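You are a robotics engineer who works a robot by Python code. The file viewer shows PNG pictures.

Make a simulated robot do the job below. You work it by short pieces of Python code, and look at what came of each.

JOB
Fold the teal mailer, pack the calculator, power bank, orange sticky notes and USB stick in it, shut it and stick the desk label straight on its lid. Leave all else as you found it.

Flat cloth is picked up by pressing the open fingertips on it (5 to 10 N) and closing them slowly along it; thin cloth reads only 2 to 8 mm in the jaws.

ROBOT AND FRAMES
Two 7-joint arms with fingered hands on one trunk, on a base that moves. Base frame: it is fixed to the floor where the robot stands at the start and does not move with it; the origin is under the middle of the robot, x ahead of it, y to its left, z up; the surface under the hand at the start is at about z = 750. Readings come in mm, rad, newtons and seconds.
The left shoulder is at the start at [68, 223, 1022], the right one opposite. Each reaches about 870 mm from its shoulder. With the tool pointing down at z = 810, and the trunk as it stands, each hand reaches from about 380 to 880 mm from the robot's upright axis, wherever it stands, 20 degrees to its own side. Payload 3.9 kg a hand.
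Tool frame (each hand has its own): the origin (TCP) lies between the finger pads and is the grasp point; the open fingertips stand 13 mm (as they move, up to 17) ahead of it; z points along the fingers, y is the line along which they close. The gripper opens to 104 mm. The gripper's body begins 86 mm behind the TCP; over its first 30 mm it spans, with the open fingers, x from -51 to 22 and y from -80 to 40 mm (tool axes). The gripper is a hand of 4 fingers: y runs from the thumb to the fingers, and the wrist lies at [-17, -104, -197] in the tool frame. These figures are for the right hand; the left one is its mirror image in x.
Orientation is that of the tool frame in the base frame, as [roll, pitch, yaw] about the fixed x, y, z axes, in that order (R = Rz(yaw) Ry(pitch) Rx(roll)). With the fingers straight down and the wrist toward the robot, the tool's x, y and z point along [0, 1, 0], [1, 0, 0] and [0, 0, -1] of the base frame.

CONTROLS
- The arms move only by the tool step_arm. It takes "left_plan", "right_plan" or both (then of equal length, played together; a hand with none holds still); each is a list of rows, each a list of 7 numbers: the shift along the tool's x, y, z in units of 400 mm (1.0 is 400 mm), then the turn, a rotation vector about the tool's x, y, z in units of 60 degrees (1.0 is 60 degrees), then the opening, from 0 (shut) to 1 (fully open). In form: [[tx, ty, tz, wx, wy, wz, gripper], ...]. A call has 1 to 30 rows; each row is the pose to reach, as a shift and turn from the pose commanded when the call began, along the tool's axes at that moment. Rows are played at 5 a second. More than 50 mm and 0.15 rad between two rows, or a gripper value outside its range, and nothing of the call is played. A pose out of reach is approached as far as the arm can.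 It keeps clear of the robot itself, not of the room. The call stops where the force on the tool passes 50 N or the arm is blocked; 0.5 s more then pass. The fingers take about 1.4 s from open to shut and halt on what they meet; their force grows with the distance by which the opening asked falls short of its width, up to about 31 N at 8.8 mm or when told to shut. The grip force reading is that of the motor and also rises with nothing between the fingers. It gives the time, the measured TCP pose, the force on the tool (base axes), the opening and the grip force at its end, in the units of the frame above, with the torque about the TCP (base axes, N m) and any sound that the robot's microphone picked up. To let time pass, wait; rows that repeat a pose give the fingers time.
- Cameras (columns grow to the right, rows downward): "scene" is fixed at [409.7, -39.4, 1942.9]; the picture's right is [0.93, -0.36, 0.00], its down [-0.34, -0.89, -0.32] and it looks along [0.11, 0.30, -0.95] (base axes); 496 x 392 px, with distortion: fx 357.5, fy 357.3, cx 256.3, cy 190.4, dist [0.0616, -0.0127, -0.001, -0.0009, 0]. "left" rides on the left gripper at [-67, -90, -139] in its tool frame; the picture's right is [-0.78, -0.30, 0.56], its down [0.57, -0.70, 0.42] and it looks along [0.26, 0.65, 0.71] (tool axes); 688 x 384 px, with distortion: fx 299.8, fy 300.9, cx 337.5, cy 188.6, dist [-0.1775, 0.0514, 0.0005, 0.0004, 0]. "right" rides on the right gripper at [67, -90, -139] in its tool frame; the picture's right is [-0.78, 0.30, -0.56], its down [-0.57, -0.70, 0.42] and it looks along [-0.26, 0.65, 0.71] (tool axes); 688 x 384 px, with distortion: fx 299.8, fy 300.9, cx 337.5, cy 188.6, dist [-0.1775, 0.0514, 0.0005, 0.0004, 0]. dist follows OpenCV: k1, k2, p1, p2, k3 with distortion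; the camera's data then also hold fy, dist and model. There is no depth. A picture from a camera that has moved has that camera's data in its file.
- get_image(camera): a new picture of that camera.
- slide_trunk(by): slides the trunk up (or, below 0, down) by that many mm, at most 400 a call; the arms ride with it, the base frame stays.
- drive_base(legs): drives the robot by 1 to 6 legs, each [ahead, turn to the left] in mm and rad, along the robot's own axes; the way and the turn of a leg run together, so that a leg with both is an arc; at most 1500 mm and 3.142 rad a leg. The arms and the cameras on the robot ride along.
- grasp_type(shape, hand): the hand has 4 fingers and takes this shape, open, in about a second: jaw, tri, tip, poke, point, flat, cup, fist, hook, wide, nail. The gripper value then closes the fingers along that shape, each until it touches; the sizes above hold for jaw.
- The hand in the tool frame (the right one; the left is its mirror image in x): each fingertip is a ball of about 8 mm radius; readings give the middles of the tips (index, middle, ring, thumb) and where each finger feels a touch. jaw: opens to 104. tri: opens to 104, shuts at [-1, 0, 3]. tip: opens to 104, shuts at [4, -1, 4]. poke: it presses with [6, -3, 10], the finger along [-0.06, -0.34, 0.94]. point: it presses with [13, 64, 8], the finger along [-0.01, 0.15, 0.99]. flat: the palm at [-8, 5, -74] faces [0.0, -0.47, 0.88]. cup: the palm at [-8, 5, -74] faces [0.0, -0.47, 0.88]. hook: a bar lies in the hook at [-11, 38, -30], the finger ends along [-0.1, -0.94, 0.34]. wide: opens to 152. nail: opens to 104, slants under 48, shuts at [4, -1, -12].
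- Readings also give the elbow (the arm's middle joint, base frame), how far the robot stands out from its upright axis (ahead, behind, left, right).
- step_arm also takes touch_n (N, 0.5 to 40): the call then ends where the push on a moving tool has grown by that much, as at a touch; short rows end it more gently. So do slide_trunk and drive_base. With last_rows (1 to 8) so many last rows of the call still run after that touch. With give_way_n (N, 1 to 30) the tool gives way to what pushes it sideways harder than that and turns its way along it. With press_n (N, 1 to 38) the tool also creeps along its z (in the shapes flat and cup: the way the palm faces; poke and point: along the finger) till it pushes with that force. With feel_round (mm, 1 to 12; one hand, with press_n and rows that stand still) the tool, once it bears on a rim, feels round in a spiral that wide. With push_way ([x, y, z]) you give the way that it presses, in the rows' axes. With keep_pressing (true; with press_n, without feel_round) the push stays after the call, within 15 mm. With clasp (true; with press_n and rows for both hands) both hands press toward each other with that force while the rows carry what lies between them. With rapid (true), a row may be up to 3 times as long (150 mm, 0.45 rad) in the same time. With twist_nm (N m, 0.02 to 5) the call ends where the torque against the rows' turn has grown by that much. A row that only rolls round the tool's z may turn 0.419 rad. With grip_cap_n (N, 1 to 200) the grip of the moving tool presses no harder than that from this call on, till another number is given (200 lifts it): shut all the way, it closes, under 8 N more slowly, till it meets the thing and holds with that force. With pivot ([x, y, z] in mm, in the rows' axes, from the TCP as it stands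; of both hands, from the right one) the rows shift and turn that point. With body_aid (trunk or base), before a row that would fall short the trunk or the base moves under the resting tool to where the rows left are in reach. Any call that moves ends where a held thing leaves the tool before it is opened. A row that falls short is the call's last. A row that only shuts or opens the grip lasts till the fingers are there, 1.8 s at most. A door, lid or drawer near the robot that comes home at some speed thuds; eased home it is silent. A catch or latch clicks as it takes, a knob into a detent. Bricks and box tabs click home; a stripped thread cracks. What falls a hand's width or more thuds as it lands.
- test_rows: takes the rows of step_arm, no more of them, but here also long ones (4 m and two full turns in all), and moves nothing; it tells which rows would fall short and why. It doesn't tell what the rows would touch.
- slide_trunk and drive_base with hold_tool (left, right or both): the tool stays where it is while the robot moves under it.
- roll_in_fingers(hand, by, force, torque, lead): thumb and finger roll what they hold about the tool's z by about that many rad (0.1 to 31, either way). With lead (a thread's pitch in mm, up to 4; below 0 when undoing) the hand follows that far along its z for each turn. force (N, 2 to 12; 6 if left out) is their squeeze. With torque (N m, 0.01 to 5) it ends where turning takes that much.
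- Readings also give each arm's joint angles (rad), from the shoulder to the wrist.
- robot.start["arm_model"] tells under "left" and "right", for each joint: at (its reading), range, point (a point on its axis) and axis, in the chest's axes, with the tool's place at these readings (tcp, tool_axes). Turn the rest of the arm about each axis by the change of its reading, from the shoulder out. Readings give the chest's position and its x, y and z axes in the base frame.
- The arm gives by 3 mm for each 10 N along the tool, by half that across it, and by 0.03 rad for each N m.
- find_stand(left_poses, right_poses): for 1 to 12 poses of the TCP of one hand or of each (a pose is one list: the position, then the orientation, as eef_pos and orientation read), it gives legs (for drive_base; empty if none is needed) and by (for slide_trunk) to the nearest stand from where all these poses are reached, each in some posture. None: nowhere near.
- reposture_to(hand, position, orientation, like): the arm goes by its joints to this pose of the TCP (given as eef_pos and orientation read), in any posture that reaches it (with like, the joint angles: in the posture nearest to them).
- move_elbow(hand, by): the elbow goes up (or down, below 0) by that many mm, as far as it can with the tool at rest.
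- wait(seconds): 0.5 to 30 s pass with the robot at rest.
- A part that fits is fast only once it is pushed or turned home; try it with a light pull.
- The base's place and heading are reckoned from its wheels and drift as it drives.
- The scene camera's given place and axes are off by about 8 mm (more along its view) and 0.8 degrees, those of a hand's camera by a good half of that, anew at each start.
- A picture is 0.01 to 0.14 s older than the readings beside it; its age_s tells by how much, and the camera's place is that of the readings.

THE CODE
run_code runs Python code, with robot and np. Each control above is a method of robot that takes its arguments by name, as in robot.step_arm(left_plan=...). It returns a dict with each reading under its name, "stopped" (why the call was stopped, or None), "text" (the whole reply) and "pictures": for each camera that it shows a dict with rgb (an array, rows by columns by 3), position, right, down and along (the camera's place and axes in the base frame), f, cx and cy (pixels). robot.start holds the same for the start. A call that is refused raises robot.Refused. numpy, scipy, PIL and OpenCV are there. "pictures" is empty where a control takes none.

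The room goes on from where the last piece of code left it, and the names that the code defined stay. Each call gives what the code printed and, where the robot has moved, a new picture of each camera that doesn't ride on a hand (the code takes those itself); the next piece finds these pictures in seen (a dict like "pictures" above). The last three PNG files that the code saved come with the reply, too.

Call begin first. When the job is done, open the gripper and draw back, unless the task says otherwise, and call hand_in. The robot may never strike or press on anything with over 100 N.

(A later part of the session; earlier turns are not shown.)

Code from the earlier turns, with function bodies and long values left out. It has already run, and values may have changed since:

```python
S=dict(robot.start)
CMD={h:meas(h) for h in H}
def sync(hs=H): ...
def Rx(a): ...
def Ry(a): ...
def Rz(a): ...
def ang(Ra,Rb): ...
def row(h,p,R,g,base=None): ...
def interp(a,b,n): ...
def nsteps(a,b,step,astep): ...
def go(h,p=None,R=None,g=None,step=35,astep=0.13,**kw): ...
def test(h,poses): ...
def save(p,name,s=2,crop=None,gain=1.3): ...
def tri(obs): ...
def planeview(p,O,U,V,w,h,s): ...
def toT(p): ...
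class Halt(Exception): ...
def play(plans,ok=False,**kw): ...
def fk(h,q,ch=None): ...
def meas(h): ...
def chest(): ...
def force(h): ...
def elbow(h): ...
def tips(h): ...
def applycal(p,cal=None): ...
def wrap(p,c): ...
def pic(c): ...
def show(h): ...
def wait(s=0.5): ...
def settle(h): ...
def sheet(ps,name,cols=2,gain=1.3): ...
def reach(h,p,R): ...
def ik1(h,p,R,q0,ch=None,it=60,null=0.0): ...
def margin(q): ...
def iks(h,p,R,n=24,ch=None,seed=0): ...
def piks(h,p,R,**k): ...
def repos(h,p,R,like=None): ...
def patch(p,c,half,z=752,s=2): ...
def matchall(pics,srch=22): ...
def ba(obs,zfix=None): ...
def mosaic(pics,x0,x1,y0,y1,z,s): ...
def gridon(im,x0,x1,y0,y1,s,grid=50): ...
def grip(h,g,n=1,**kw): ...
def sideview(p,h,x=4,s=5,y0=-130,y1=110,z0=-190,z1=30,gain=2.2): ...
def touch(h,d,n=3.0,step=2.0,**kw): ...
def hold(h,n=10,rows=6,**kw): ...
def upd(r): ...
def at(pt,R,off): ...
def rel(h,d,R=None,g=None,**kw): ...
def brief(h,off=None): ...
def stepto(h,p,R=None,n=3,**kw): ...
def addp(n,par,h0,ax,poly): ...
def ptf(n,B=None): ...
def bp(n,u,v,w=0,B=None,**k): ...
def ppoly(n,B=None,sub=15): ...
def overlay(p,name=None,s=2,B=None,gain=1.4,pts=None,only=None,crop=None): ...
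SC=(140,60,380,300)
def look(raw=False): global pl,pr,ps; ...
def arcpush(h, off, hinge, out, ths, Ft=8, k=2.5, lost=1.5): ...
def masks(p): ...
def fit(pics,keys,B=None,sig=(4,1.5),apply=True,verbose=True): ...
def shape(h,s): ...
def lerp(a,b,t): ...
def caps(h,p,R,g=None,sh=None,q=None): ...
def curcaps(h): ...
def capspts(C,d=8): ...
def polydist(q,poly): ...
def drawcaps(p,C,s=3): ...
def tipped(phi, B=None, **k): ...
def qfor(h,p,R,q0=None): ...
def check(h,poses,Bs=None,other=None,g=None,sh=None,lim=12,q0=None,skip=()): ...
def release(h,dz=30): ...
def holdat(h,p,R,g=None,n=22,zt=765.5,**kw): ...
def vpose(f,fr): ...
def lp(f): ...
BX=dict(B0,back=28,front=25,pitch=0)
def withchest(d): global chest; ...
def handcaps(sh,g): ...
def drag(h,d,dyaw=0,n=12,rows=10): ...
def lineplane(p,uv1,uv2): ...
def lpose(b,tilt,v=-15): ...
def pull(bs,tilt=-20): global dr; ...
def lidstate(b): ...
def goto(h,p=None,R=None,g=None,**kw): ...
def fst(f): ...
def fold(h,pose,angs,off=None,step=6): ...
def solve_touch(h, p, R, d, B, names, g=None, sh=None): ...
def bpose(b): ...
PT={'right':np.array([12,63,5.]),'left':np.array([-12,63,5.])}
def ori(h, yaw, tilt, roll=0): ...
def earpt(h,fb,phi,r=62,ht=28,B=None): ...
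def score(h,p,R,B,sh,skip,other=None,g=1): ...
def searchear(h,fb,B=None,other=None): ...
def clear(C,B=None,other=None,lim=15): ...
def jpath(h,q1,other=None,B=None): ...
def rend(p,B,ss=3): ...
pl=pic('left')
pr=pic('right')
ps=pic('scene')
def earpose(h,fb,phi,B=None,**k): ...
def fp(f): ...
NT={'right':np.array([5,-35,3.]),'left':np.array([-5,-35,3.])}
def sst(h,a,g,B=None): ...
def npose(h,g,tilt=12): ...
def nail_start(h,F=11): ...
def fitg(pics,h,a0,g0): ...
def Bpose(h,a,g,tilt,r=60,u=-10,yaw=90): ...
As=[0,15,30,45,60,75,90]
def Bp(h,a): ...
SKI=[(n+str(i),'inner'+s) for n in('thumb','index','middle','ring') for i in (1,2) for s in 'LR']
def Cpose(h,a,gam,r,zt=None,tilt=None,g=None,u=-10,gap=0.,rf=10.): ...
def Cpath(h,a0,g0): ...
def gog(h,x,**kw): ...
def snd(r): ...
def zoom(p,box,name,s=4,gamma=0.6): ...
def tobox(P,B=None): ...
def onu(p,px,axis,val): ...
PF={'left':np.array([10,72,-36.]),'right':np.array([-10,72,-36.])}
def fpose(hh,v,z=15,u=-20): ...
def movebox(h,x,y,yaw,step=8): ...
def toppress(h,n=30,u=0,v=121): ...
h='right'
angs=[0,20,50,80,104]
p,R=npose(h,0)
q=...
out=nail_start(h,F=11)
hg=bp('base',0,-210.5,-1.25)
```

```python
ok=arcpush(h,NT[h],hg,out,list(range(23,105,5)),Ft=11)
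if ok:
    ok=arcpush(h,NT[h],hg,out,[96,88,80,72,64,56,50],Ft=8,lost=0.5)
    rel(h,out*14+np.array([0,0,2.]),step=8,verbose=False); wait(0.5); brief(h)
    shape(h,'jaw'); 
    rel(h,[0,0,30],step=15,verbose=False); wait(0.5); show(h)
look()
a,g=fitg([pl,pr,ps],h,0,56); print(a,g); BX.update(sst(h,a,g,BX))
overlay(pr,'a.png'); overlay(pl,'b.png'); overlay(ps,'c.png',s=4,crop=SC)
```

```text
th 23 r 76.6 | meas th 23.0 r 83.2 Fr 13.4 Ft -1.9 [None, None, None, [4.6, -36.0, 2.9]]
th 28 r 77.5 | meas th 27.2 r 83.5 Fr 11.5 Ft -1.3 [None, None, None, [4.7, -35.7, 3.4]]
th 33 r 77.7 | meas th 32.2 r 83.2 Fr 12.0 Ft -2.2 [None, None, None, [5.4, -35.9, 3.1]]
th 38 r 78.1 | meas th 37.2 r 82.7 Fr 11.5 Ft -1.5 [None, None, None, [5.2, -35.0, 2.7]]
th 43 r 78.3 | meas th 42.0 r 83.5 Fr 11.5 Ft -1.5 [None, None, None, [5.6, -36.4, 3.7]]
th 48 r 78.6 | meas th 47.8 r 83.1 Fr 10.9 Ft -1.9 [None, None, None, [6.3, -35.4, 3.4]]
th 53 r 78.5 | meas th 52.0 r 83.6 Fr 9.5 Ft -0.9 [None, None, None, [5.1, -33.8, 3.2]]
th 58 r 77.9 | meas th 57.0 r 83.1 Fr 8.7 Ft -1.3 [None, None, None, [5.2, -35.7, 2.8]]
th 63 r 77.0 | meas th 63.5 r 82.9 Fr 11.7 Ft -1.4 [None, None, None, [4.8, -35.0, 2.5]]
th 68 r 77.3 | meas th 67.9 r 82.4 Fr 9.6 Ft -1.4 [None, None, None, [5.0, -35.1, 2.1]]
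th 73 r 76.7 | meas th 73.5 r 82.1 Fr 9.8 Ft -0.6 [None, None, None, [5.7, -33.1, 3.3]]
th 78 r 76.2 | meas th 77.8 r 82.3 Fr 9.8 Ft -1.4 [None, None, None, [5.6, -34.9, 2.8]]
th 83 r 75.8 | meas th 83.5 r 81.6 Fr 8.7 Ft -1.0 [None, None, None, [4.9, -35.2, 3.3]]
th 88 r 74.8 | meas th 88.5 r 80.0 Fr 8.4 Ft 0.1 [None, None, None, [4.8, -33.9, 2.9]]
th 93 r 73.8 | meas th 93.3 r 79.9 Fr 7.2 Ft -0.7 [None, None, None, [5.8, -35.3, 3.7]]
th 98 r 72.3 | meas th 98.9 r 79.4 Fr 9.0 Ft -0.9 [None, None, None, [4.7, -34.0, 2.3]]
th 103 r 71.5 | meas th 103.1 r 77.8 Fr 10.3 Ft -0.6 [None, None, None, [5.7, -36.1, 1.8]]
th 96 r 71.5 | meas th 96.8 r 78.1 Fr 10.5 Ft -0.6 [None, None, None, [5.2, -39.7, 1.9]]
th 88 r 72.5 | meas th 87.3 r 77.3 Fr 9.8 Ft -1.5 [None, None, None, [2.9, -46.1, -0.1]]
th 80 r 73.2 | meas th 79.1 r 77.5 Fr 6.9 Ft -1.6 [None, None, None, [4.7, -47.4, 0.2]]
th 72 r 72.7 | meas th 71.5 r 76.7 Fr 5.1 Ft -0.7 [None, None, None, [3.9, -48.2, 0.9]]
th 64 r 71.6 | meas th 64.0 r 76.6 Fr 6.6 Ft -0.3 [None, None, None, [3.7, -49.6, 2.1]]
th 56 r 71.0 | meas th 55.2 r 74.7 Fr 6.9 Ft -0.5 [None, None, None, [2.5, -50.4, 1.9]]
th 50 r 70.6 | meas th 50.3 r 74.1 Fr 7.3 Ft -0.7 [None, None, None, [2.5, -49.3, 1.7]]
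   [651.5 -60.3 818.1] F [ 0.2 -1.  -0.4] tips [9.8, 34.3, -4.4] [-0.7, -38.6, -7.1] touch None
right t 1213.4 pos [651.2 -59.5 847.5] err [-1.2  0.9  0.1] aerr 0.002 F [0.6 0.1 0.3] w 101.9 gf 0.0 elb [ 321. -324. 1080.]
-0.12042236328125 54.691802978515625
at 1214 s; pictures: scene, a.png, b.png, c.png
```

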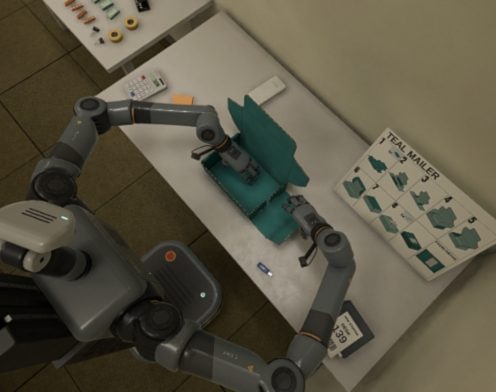

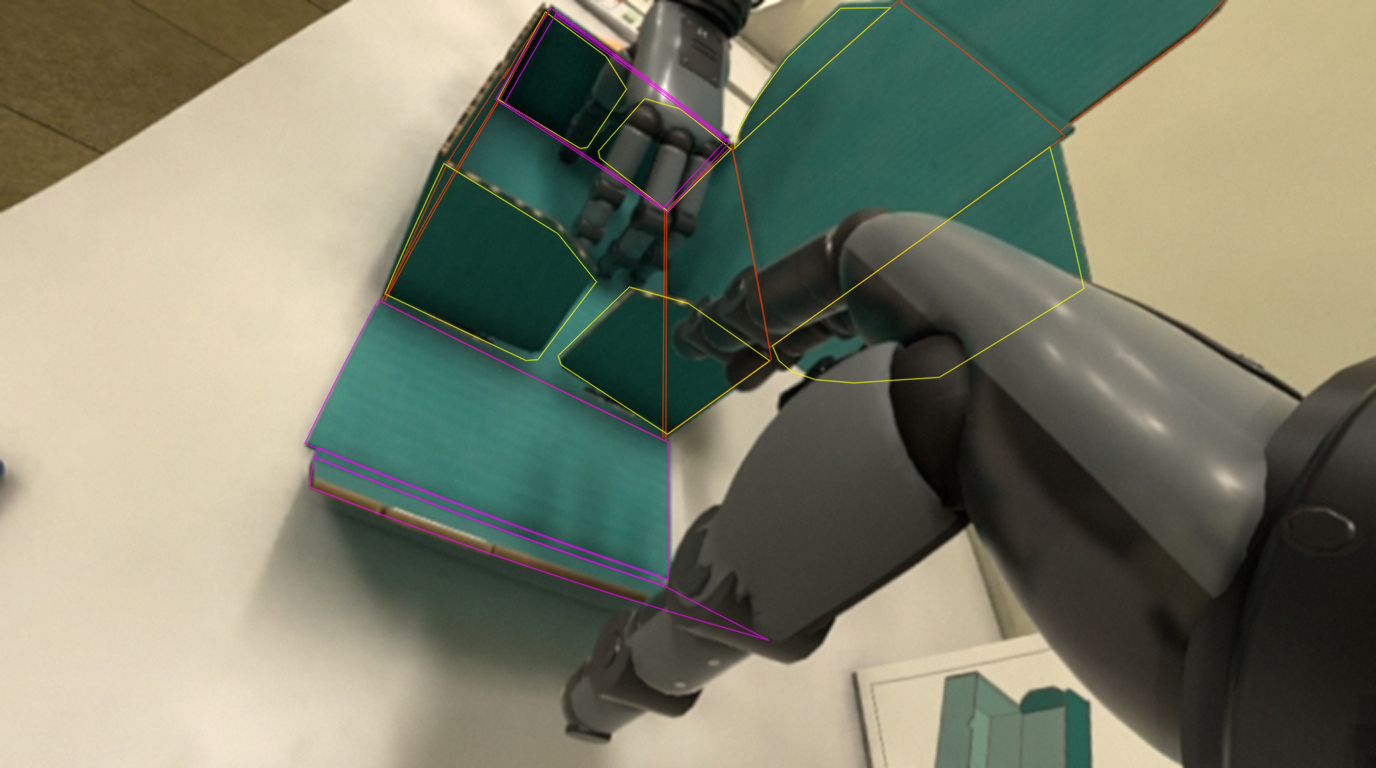

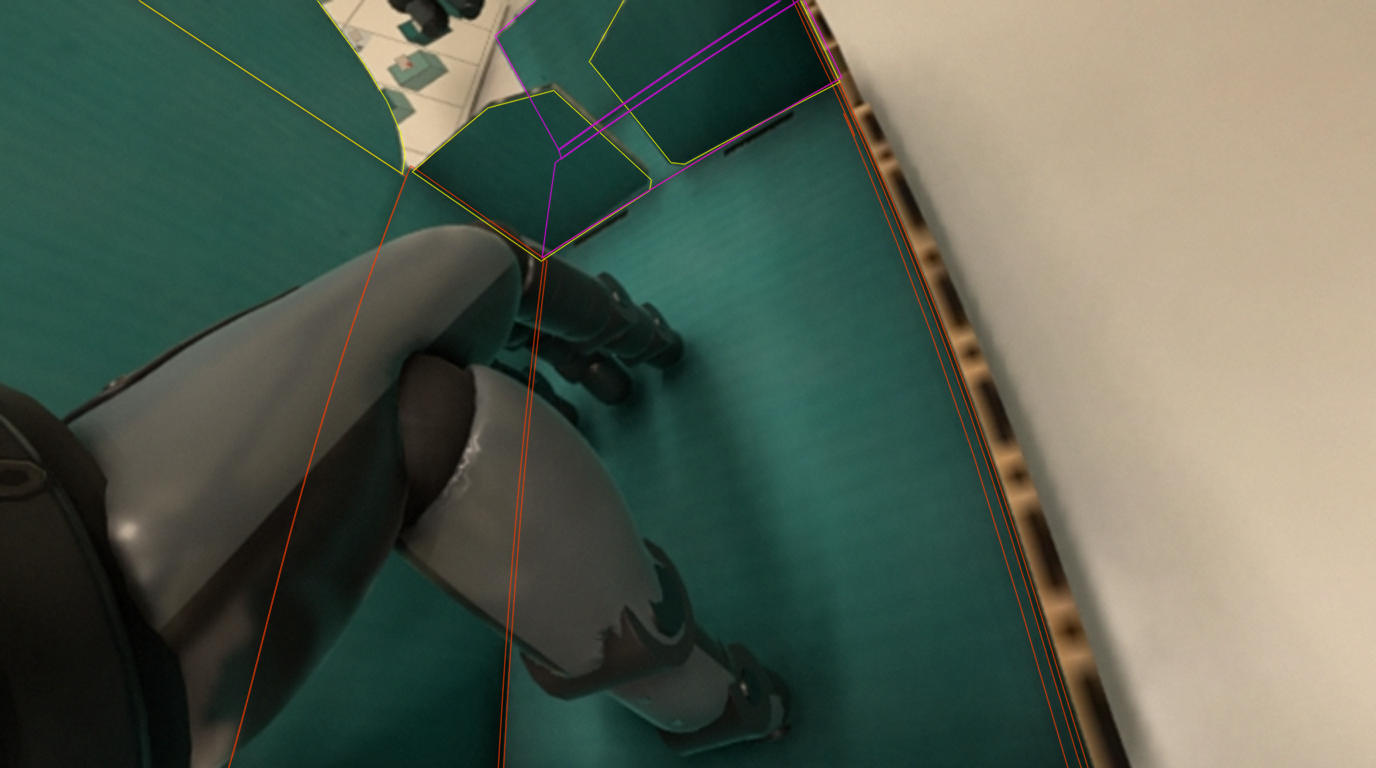

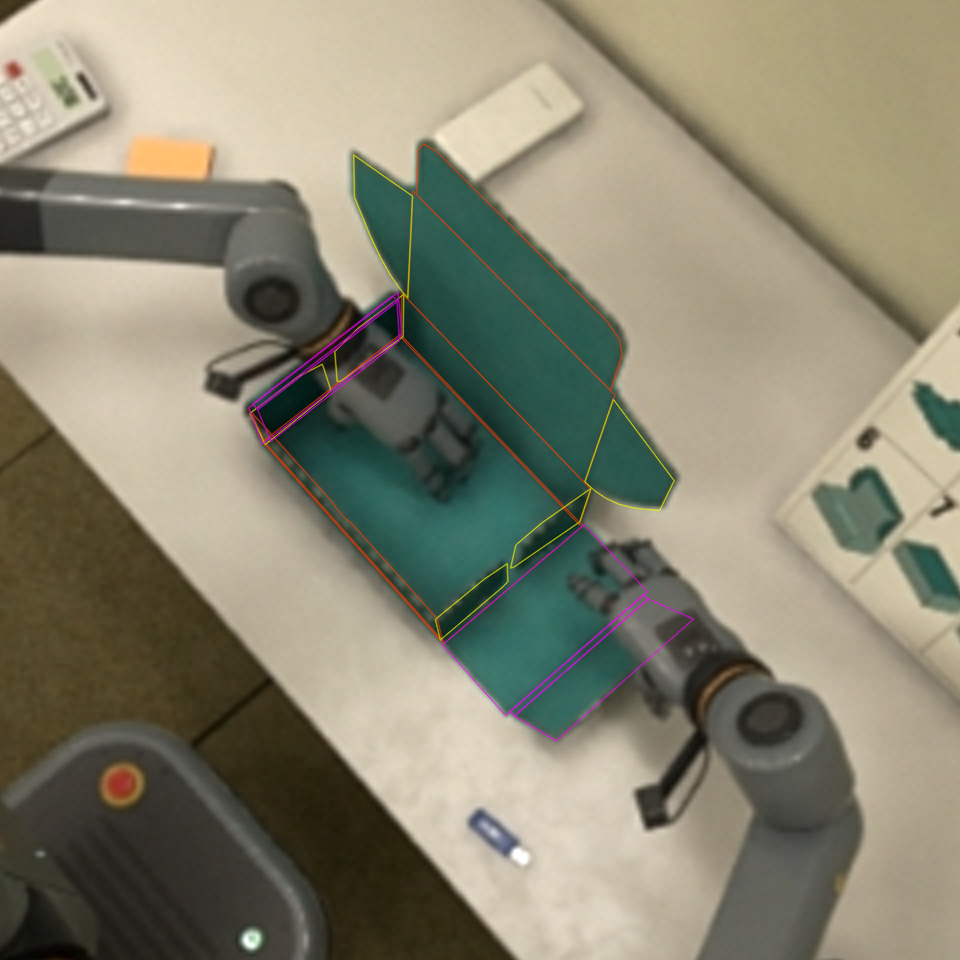

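```python
def Bp(h,a):
    return Bpose(h,a,np.interp(a,[0,90],[56,32]),np.interp(a,[0,90],[22,-16]))
p,R=Bp(h,0); pre=p-R[:,2]*45
check(h,[(pre,R),(p,R)],BX,curcaps('left'),g=0.45,lim=25)
check(h,[Bp(h,a) for a in (90,98)],sst(h,90,36,BX),curcaps('left'),g=0.0,lim=25,skip=SKI)
go(h,[CMD[h][0][0],CMD[h][0][1]-10,860],g=0.45,verbose=False)
goto(h,pre,R); goto(h,p,R,step=12); show(h)
grip(h,0.0,1,grip_cap_n=10,verbose=False); wait(0.5); show(h); print(S.get('right_touch'))
for a in [4,8,14,20,28,36,45,54,63,72,80]:
    go(h,*Bp(h,a),step=6,verbose=False); print(a,meas(h)[0].round(1),force(h).round(1))
    if np.linalg.norm(force(h))>12: break
BX.update(sst(h,a,np.interp(a,[0,90],[56,32]),BX))
look()
```

```text
0 [629. -87. 849.] ik 0 m 0.79 []
1 [629. -70. 807.] ik 0 m 0.86 [(17, 'thumb1', 'innerR'), (18, 'thumb2', 'innerR'), (23, 'index2', 'innerR'), (23, 'j6', 'dispenser'), (23, 'middle2', 'innerR'), (24, 'ring2', 'innerR')]
0 [630.  88. 894.] ik 0 m 0.72 [(21, 'index0', 'innerR'), (21, 'middle0', 'innerR'), (23, 'ring0', 'innerR')]
1 [630. 107. 888.] ik 0 m 0.69 [(21, 'thumb0', 'innerR')]
right t 1220.5 pos [627.5 -68.5 808.3] err [-1.9  1.3  1.2] aerr 0.008 F [-0.1  0.8 -0.7] w 46.9 gf 0.1 elb [ 324. -322. 1041.]
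right t 1223.5 pos [627.8 -68.2 808.4] err [-1.6  1.6  1.3] aerr 0.006 F [-1.7  0.4 -0.6] w 0.4 gf 10.1 elb [ 322. -323. 1038.]
[[6.8, 0.3, 4.9], [-11.2, 0.5, 3.7], [-29.6, -0.3, 0.7], [0.1, -4.2, 1.8]]
4 [629.8 -65.2 815.4] [-1.9  1.9 -0.1]
8 [628.8 -63.2 823.9] [ 0.6  0.2 -0.7]
14 [627.9 -55.7 834.7] [-1.3  2.1 -2.5]
20 [627.9 -47.9 845.2] [-0.7  2.  -2.6]
28 [628.6 -37.7 856.6] [ 0.3  0.4 -2.2]
36 [628.7 -24.9 867.9] [ 3.   0.8 -3.4]
45 [628.6  -8.2 880.7] [ 2.   0.3 -4.3]
54 [628.4   9.8 888.2] [ 0.9 -0.4 -3.6]
63 [628.7  28.1 893.1] [-0.7 -0.9 -3.2]
72 [629.2  47.2 896.1] [-0.1 -1.9 -4.2]
80 [629.7  64.5 897.5] [-0.8 -1.7 -3.7]
at 1238 s; pictures: scene, a.png, b.png, c.png
```

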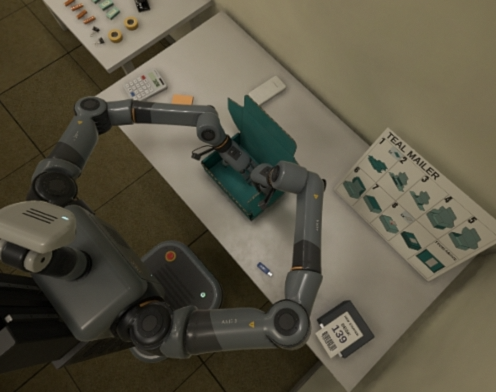

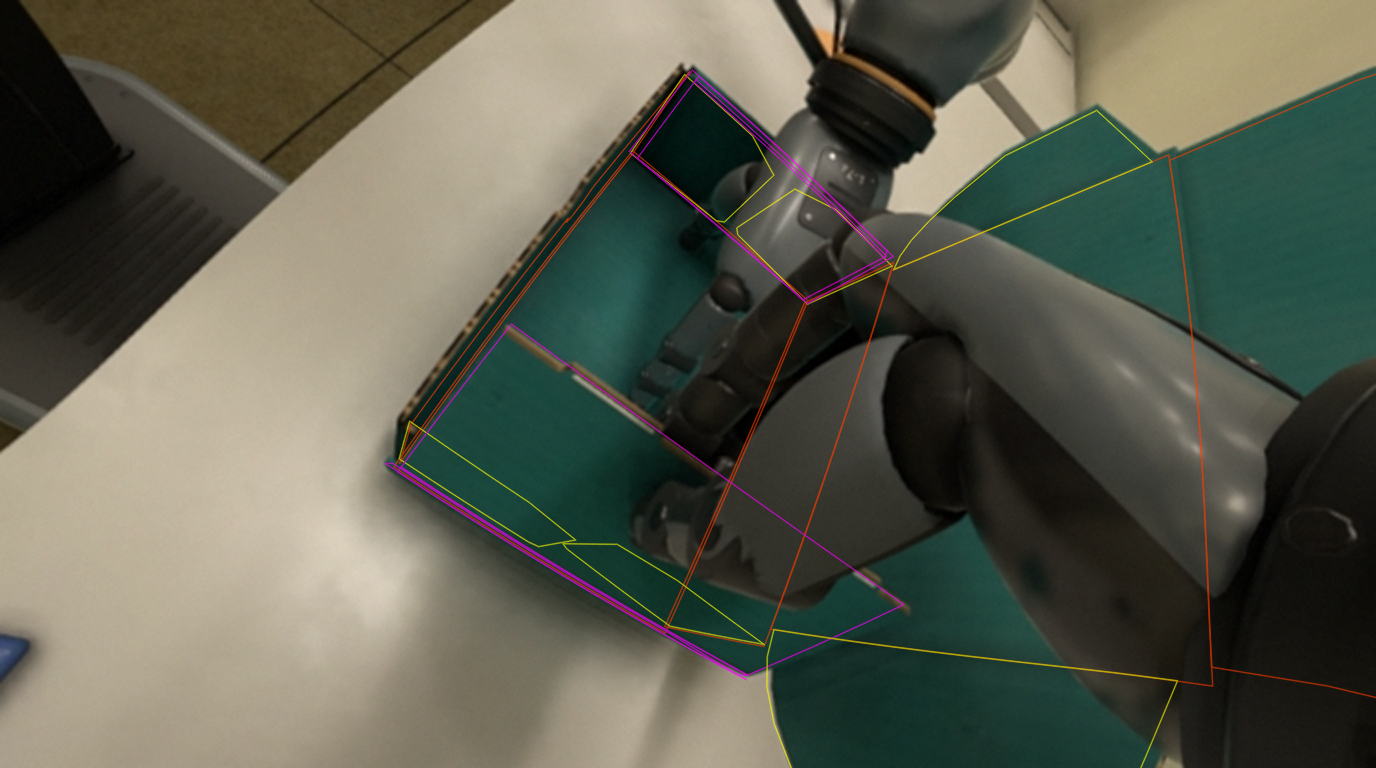

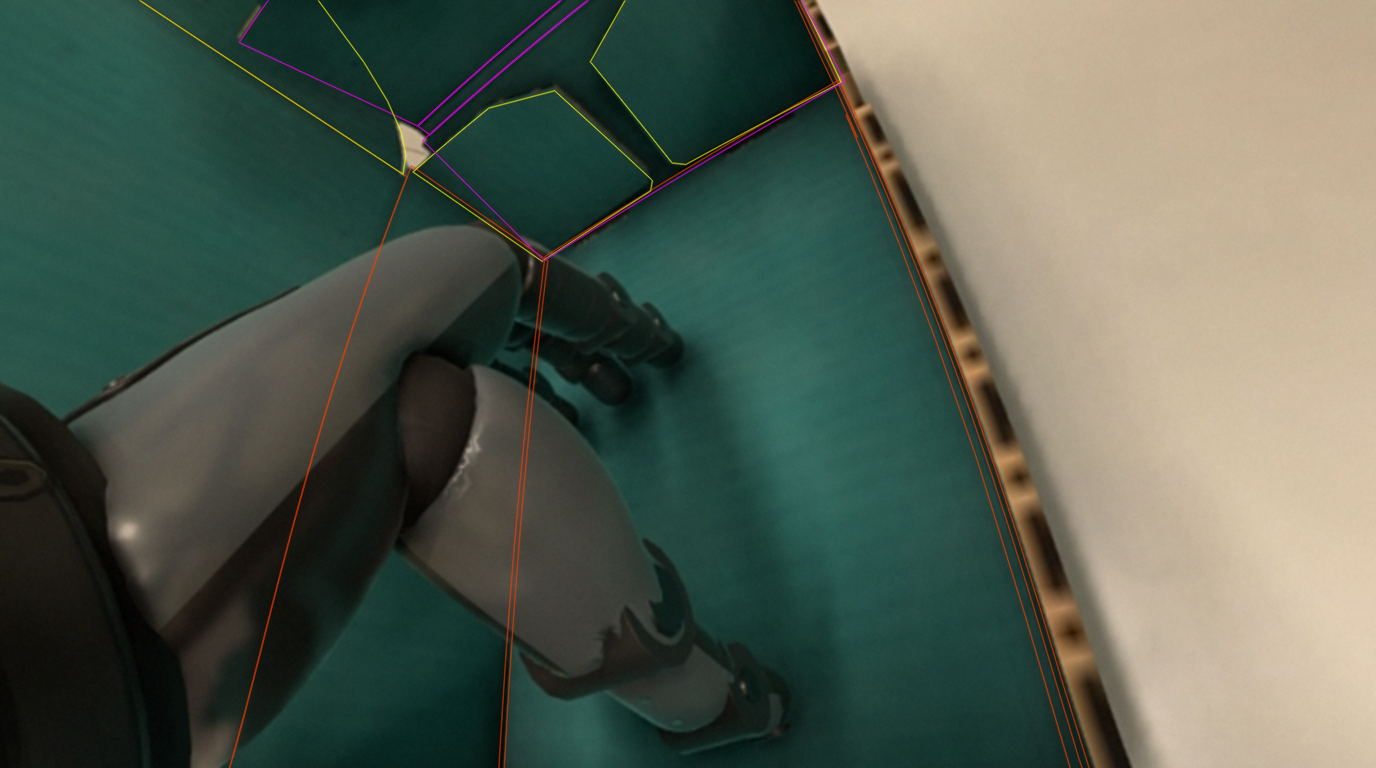

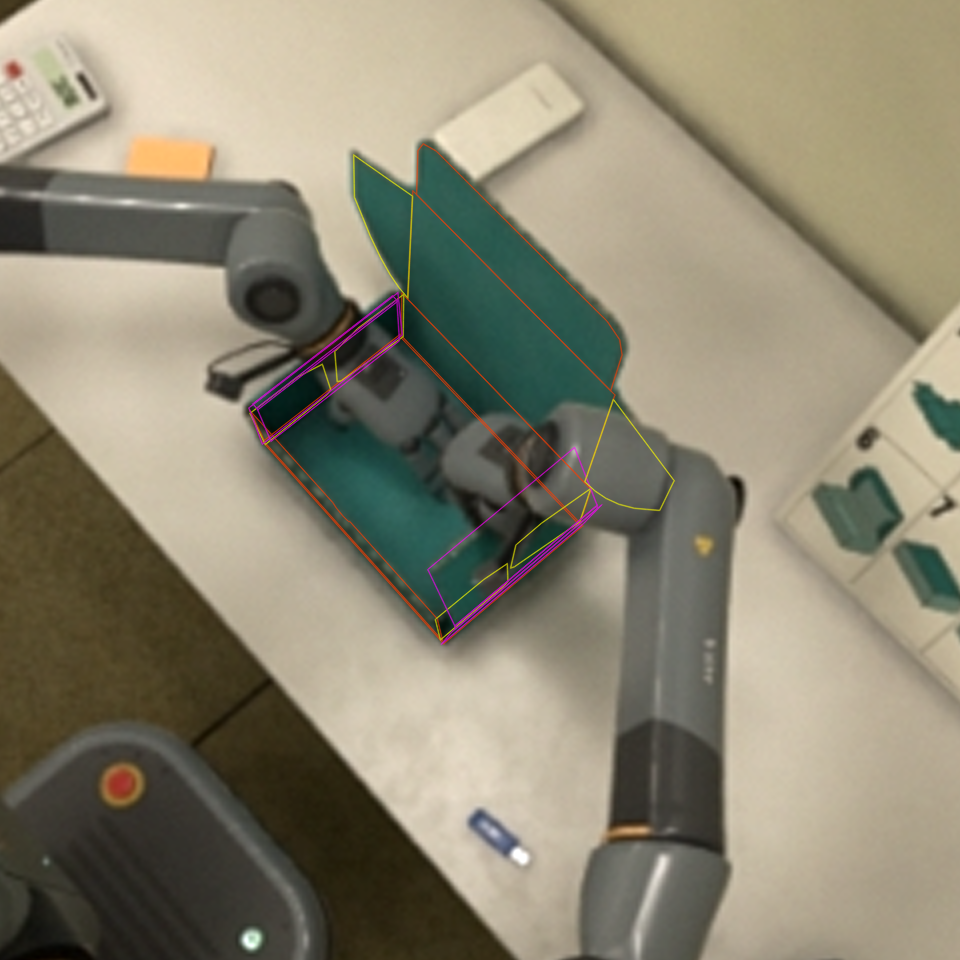

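```python
for a in [85,89,92,95,97]:
    go(h,*Bp(h,a),step=3,verbose=False); wait(0.5); print(a,meas(h)[0].round(1),force(h).round(1))
    if np.linalg.norm(force(h))>6.5: break
go(h,*Bp(h,88),step=6,verbose=False)
go(h,*Bpose(h,78,40,-14),step=6,verbose=False); print(force(h))
go(h,*Bpose(h,66,48,-12),step=6,verbose=False); print(force(h))
grip(h,0.55,2,verbose=False,grip_cap_n=200); wait(0.5); brief(h)
p,R=CMD[h]; go(h,p-R[:,2]*45,step=15,verbose=False); brief(h)
goto(h,bp('base',-10,-200,200),ori(h,88,15),g=1.0)
look()
a,g=fitg([pl,pr,ps],h,62,50); print(a,g); BX.update(sst(h,a,g,BX))
overlay(pr,'a.png'); overlay(pl,'b.png'); overlay(ps,'c.png',s=4,crop=SC)
P,Bs=Cpath(h,a,g)
check(h,P,Bs,curcaps('left'),lim=12,skip=[(n+i,k) for n in('index','middle','ring','thumb') for i in '012' for k in('innerR','sideR','stripR','earFR','earBR')])
for B in Bs[4:9]: print([c for c in clear(curcaps('left'),B,None,25) if c[2] in('innerR',)][:3])
```

```text
85 [628.7  76.5 896.9] [-2.7 -0.7 -1.8]
89 [629.9  86.2 895.5] [-2.  -2.2 -3.6]
92 [630.1  91.1 893.8] [-1.4 -3.  -4.3]
95 [630.5  96.5 890.6] [-1.1 -5.3 -5.3]
[ 0.235 -0.515  0.4  ]
[ 2.224 -0.618  0.1  ]
   [628.3  44.4 893.6] F [ 0.7 -0.2 -0.1] tips [9.5, 36.3, 3.5] [-0.3, -38.1, 3.4] touch None
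   [628.7  53.3 939.2] F [-1.2  0.3 -0.5] tips [9.5, 36.3, 3.5] [-0.3, -38.1, 3.4] touch None
66.26495361328125 45.48503112792969
0 [629. -41. 868.] ik 0 m 0.87 []
1 [630. -18. 871.] ik 0 m 0.92 []
2 [630.  28. 860.] ik 0 m 0.93 []
3 [630.  73. 835.] ik 0 m 0.96 []
4 [630.  78. 828.] ik 0 m 0.95 []
5 [630.  80. 820.] ik 0 m 0.94 []
6 [630.  79. 811.] ik 0 m 0.95 []
7 [630.  76. 802.] ik 0 m 0.95 []
8 [630.  71. 795.] ik 0 m 0.96 []
9 [630.  66. 790.] ik 0 m 0.97 []
10 [630.  62. 787.] ik 0 m 0.97 []
11 [630.  59. 785.] ik 0 m 0.98 []
[(22, 'index0', 'innerR')]
[(17, 'index0', 'innerR'), (20, 'index1', 'innerR'), (23, 'middle0', 'innerR')]
[(17, 'index0', 'innerR'), (18, 'index1', 'innerR'), (23, 'index2', 'innerR')]
[(24, 'index1', 'innerR')]
[]
at 1258 s; pictures: scene, a.png, b.png, c.png
```

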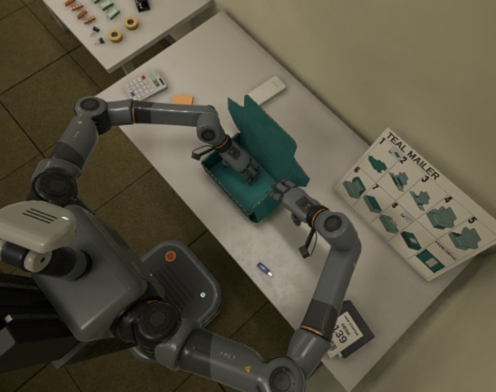

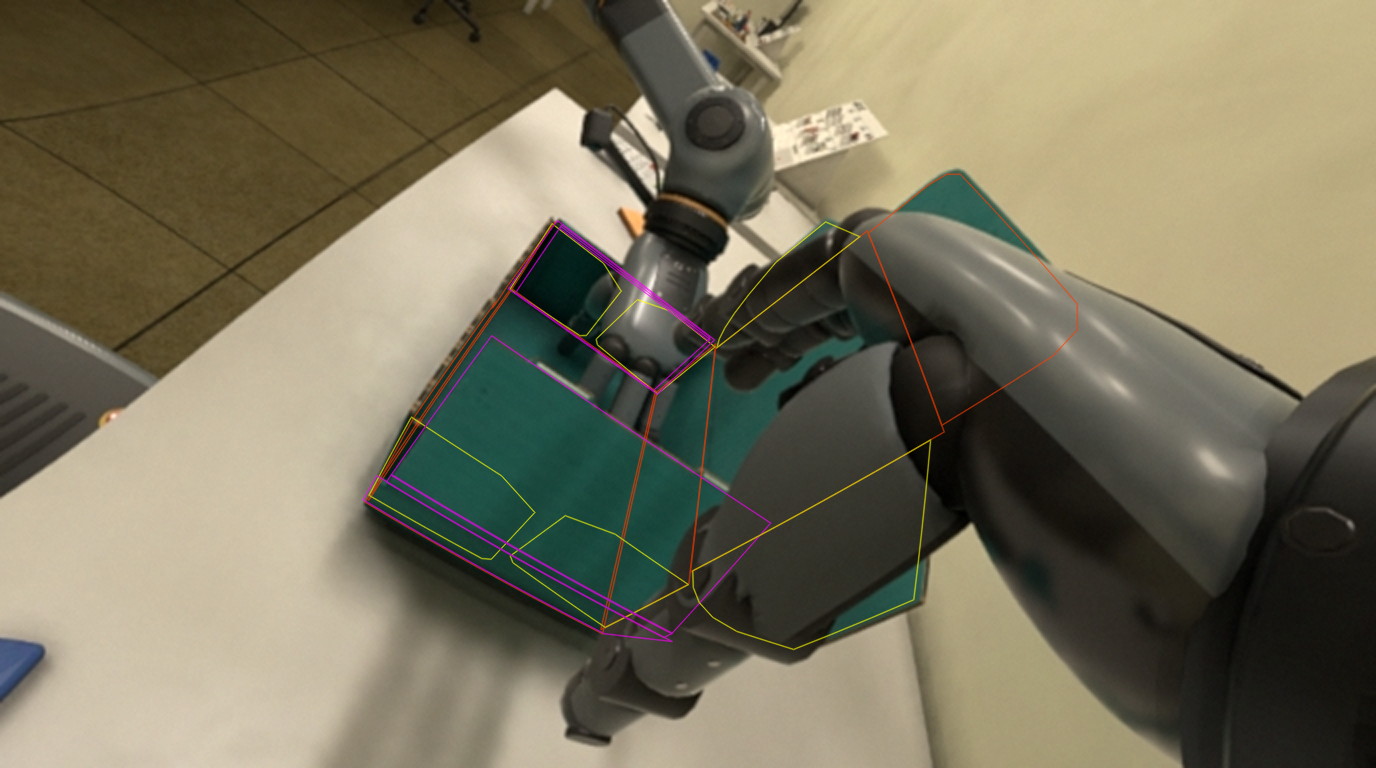

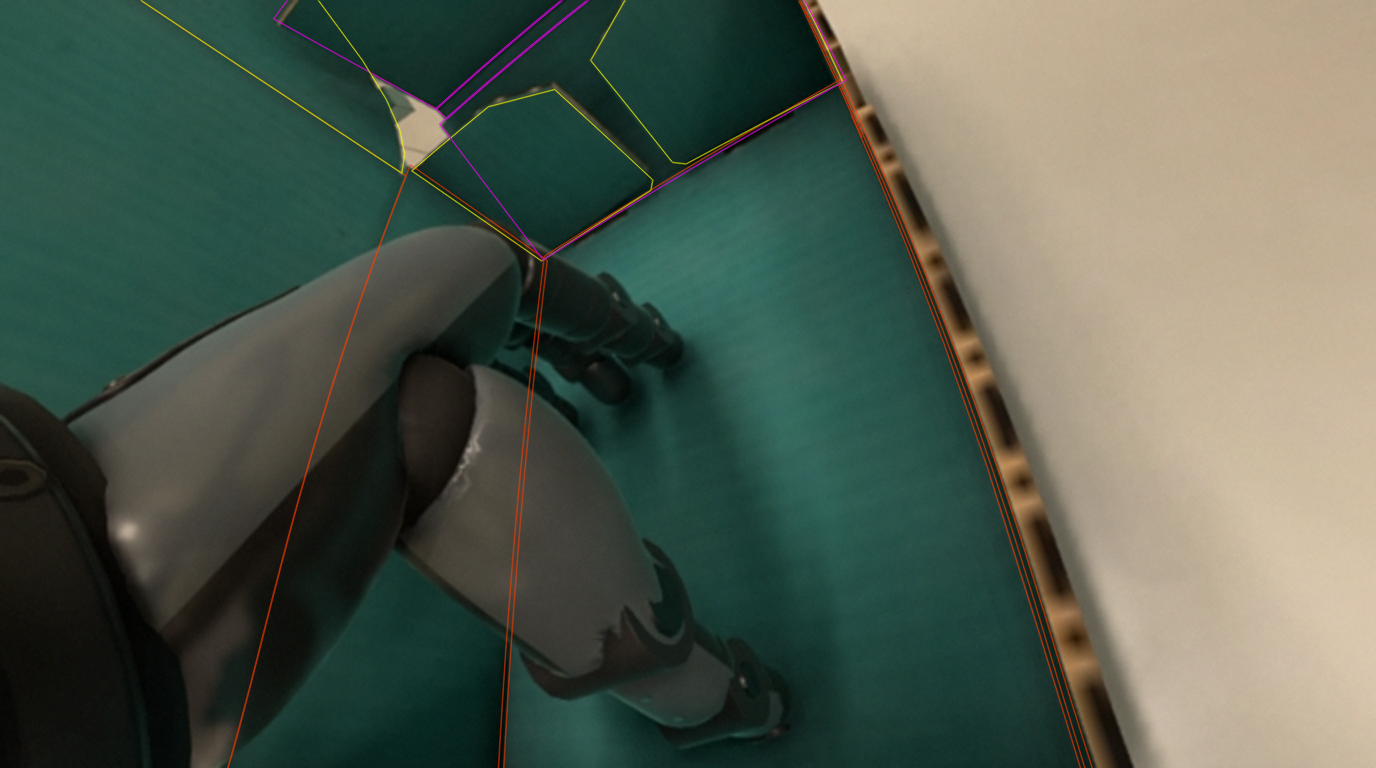

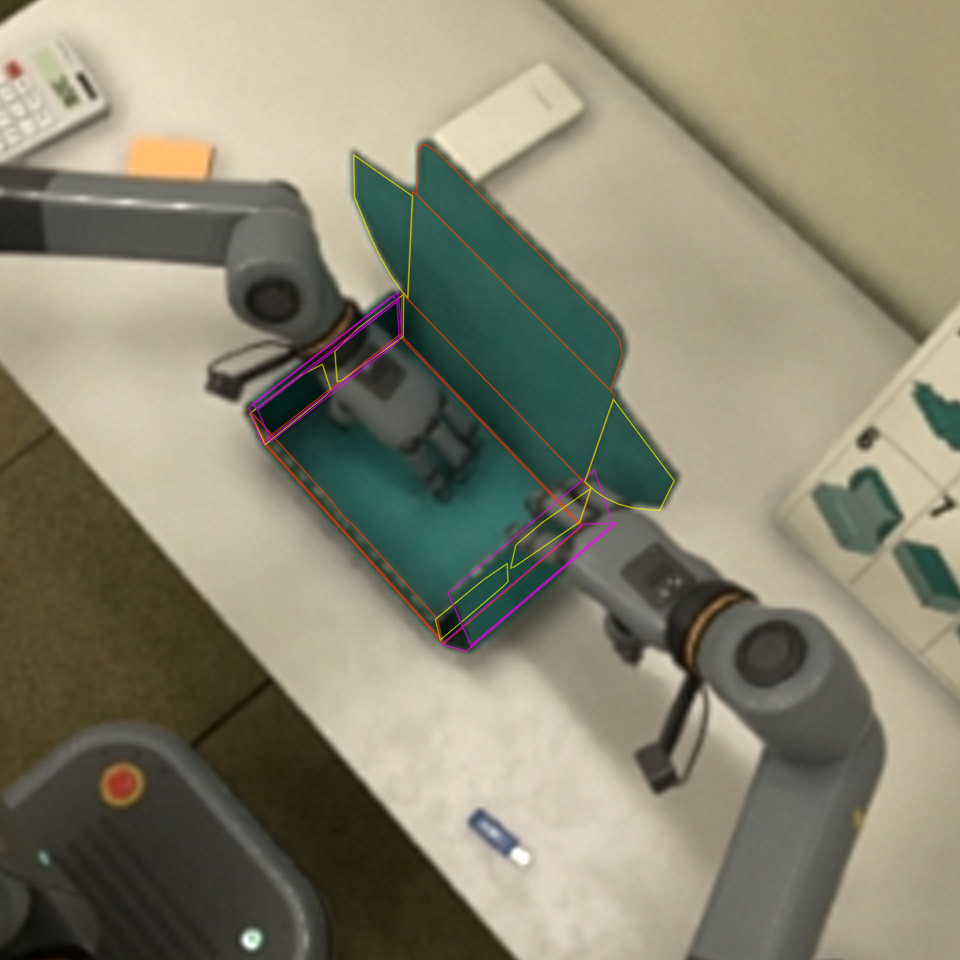

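```python
p,R,g=P[0]
goto(h,p+out*15+[0,0,50],R,g); goto(h,p+out*5,R,g,step=15); brief(h)
for i in range(1,10):
    gog(h,P[i],step=6 if i<4 else 4,grip_cap_n=14); wait(0.5); print(i,round(P[i][2]*104),S[h+'_grip_width'],S[h+'_gripper_force'],end=' '); brief(h)
    if np.linalg.norm(force(h))>12: break
BX.update(Bs[i]); look(); zoom(pl,(190,0,460,150),'a.png',s=5)
```

```text
[627.8 -44.8 867.6] F [-0.8  0.6  0.4] tips [10.2, 51.2, 5.8] [-0.4, -55.4, 3.6] touch None
1 94 95.6 0.1    [628.1 -17.7 874. ] F [-0.5 -0.3  0.1] tips [10.2, 51.2, 5.8] [-0.4, -55.4, 3.6] touch None
2 94 92.9 0.0    [629.   28.3 862.8] F [-0.1 -0.4  0.3] tips [10.2, 51.2, 5.8] [-0.4, -55.4, 3.6] touch [None, [-8.0, 56.6, 12.9], None, None]
3 78 79.1 0.0    [628.5  73.7 837.3] F [0.8 0.  0.6] tips [10.8, 46.4, 4.5] [-0.5, -48.2, 3.0] touch [None, [-10.8, 48.2, 14.0], None, None]
4 71 65.7 0.9    [629.3  77.1 830.5] F [ 0.4 -3.   3. ] tips [9.9, 40.1, 3.9] [-1.0, -42.8, 2.6] touch [[9.8, 36.5, 9.7], None, None, [-0.4, -37.4, 5.7]]
5 64 63.4 0.7    [630.   78.8 822.9] F [-0.3 -2.5  3. ] tips [10.1, 37.0, 4.4] [0.1, -42.0, 3.6] touch [[9.9, 33.7, 9.2], None, [-34.8, 31.6, 8.2], [-0.8, -36.2, 5.1]]
6 56 60.2 4.3    [628.9  78.4 813.4] F [ 0.1 -1.5  2.1] tips [10.3, 33.8, 4.1] [-1.7, -39.6, 2.7] touch [[9.7, 29.3, 9.1], None, [-32.1, 27.3, 5.8], [-1.5, -32.3, 6.1]]
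7 46 44.8 1.6    [628.5  74.2 804.5] F [-0.4 -4.   1.1] tips [9.7, 27.2, 3.5] [-1.5, -33.4, 3.2] touch [[8.8, 23.0, 8.0], None, None, [-0.8, -26.5, 3.8]]
8 35 37.5 10.0    [629.   69.8 797.5] F [-0.5 -2.3  3.6] tips [9.3, 22.1, 3.8] [-2.1, -28.9, 2.4] touch [[9.1, 18.4, 6.3], None, None, [-2.2, -22.2, 3.1]]
9 25 27.9 12.7    [628.6  63.7 793.6] F [-1.2 -7.8  5.4] tips [8.4, 16.4, 3.2] [-1.7, -21.1, 2.4] touch [[7.3, 11.2, 4.7], None, None, [-1.7, -14.8, 1.6]]
at 1283 s; pictures: scene, b.png, c.png, a.png
```

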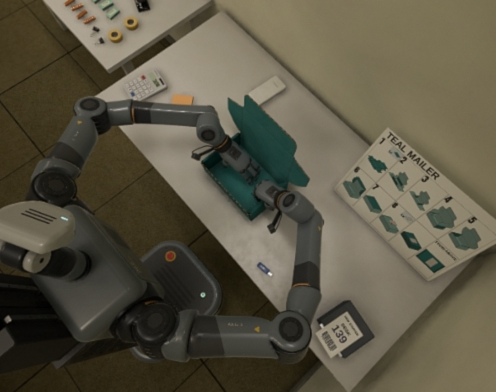

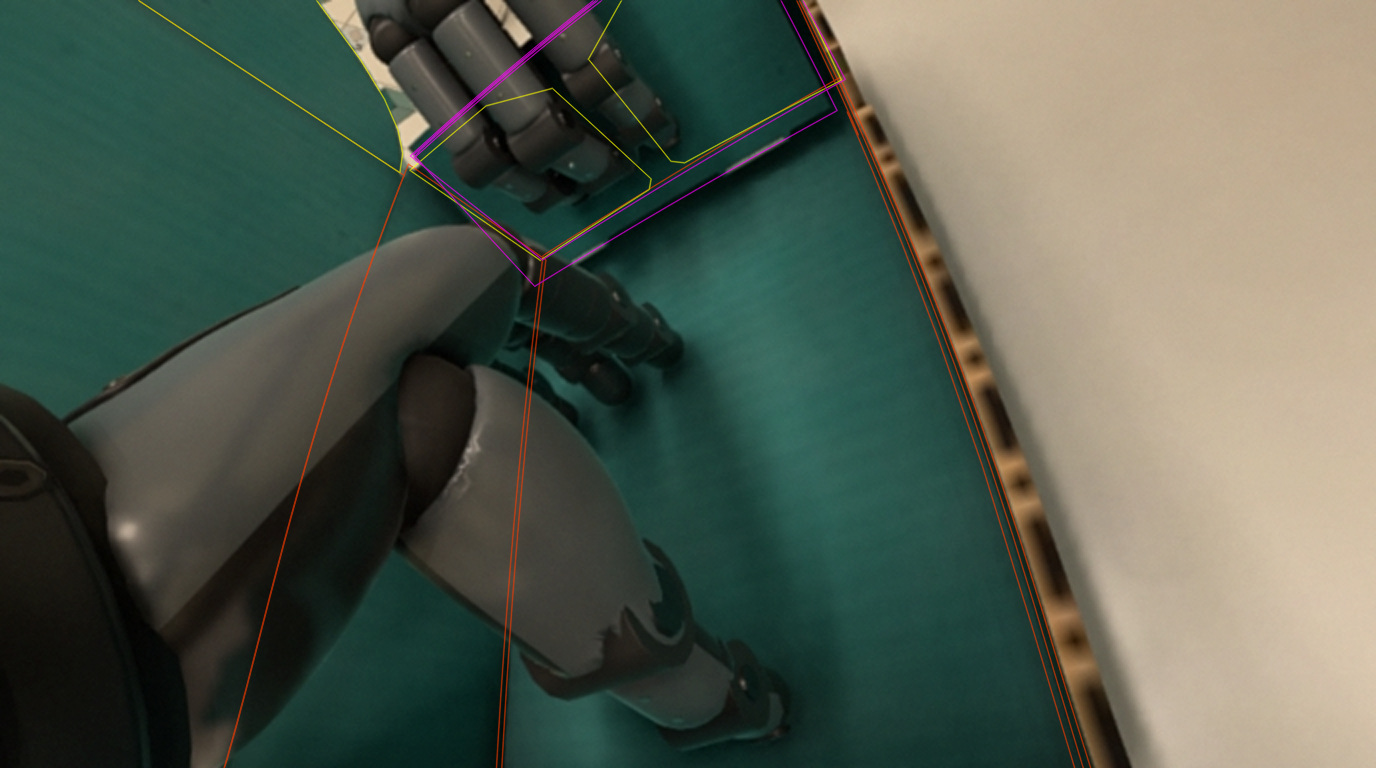

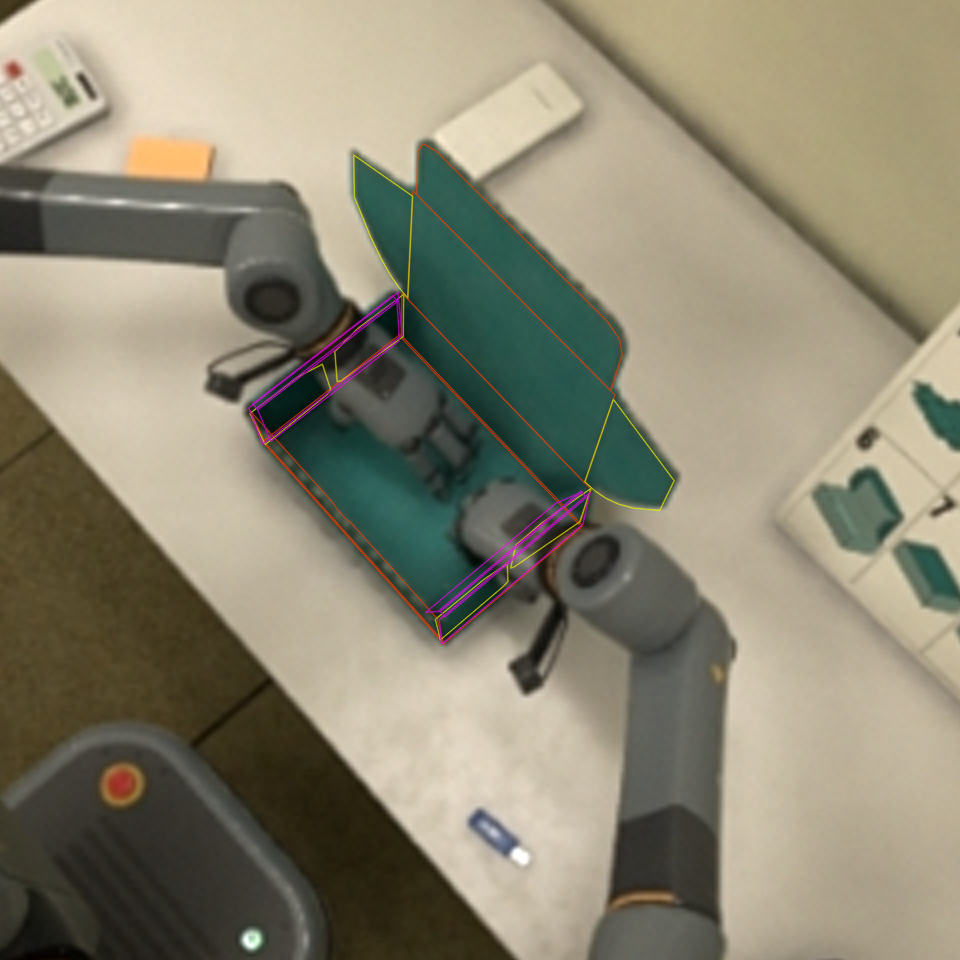

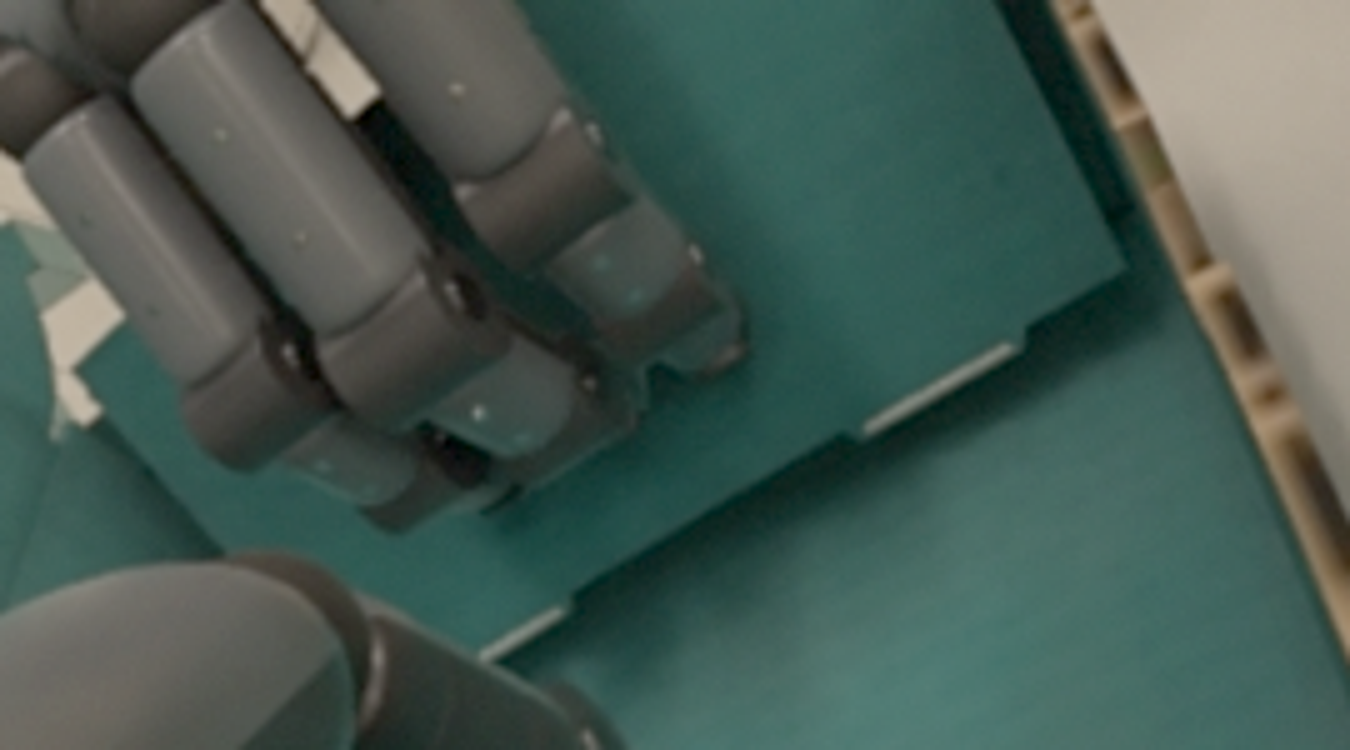

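```python
for i in (8,7):
    p,R,g=P[i]; gog(h,(p+out*3,R,g+0.10),step=4,grip_cap_n=200); wait(0.5); brief(h)
p,R=CMD[h]; go(h,p+out*2+[0,0,12],R,0.98,step=3,verbose=False); wait(0.5); brief(h)
rel(h,[0,0,100],step=12,verbose=False)
goto(h,bp('base',-10,-190,190),ori(h,90,20))
look()
B=fit([pl,pr,ps],['sideR','stripR'],B=dict(BX,sideR=82,stripR=48,innerR=88),apply=True)
shape(h,'flat'); sync([h])
Rf=ori(h,90,32); pf=at(bp('base',0,-124,84),Rf,PF[h])
check(h,[(pf+[0,0,20],Rf),(pf+[0,0,-6],Rf)],BX,curcaps('left'),g=1,sh='flat',lim=25,skip=[(n+i,k) for n in('index','middle','ring','thumb') for i in '012' for k in('innerR','sideR','stripR','earFR','earBR')])
overlay(pr,'a.png'); overlay(pl,'b.png'); overlay(ps,'c.png',s=4,crop=SC)
```

```text
[627.9  68.7 795.9] F [0.3 1.8 0. ] tips [10.1, 31.2, 4.4] [-0.5, -31.0, 2.8] touch [[10.2, 24.9, 8.4], [-10.7, 24.7, 8.1], None, None]
   [628.   73.6 802.1] F [-0.2 -0.8  0.2] tips [10.5, 36.0, 3.5] [-0.5, -36.3, 2.2] touch None
   [629.1  71.1 815. ] F [-0.7 -1.   0.1] tips [11.9, 57.8, 3.1] [0.2, -59.2, 1.4] touch None
{'sideR': np.float64(69.4), 'stripR': np.float64(62.7)} sens [1.2 0.4]
0 [630.  12. 788.] ik 0 m 0.99 []
1 [630.  12. 762.] ik 0 m 0.99 [(18, 'palm', 'sideR'), (18, 'palm', 'stripR'), (20, 'palm', 'innerR'), (21, 'j6', 'table')]
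at 1300 s; pictures: scene, a.png, b.png, c.png
```

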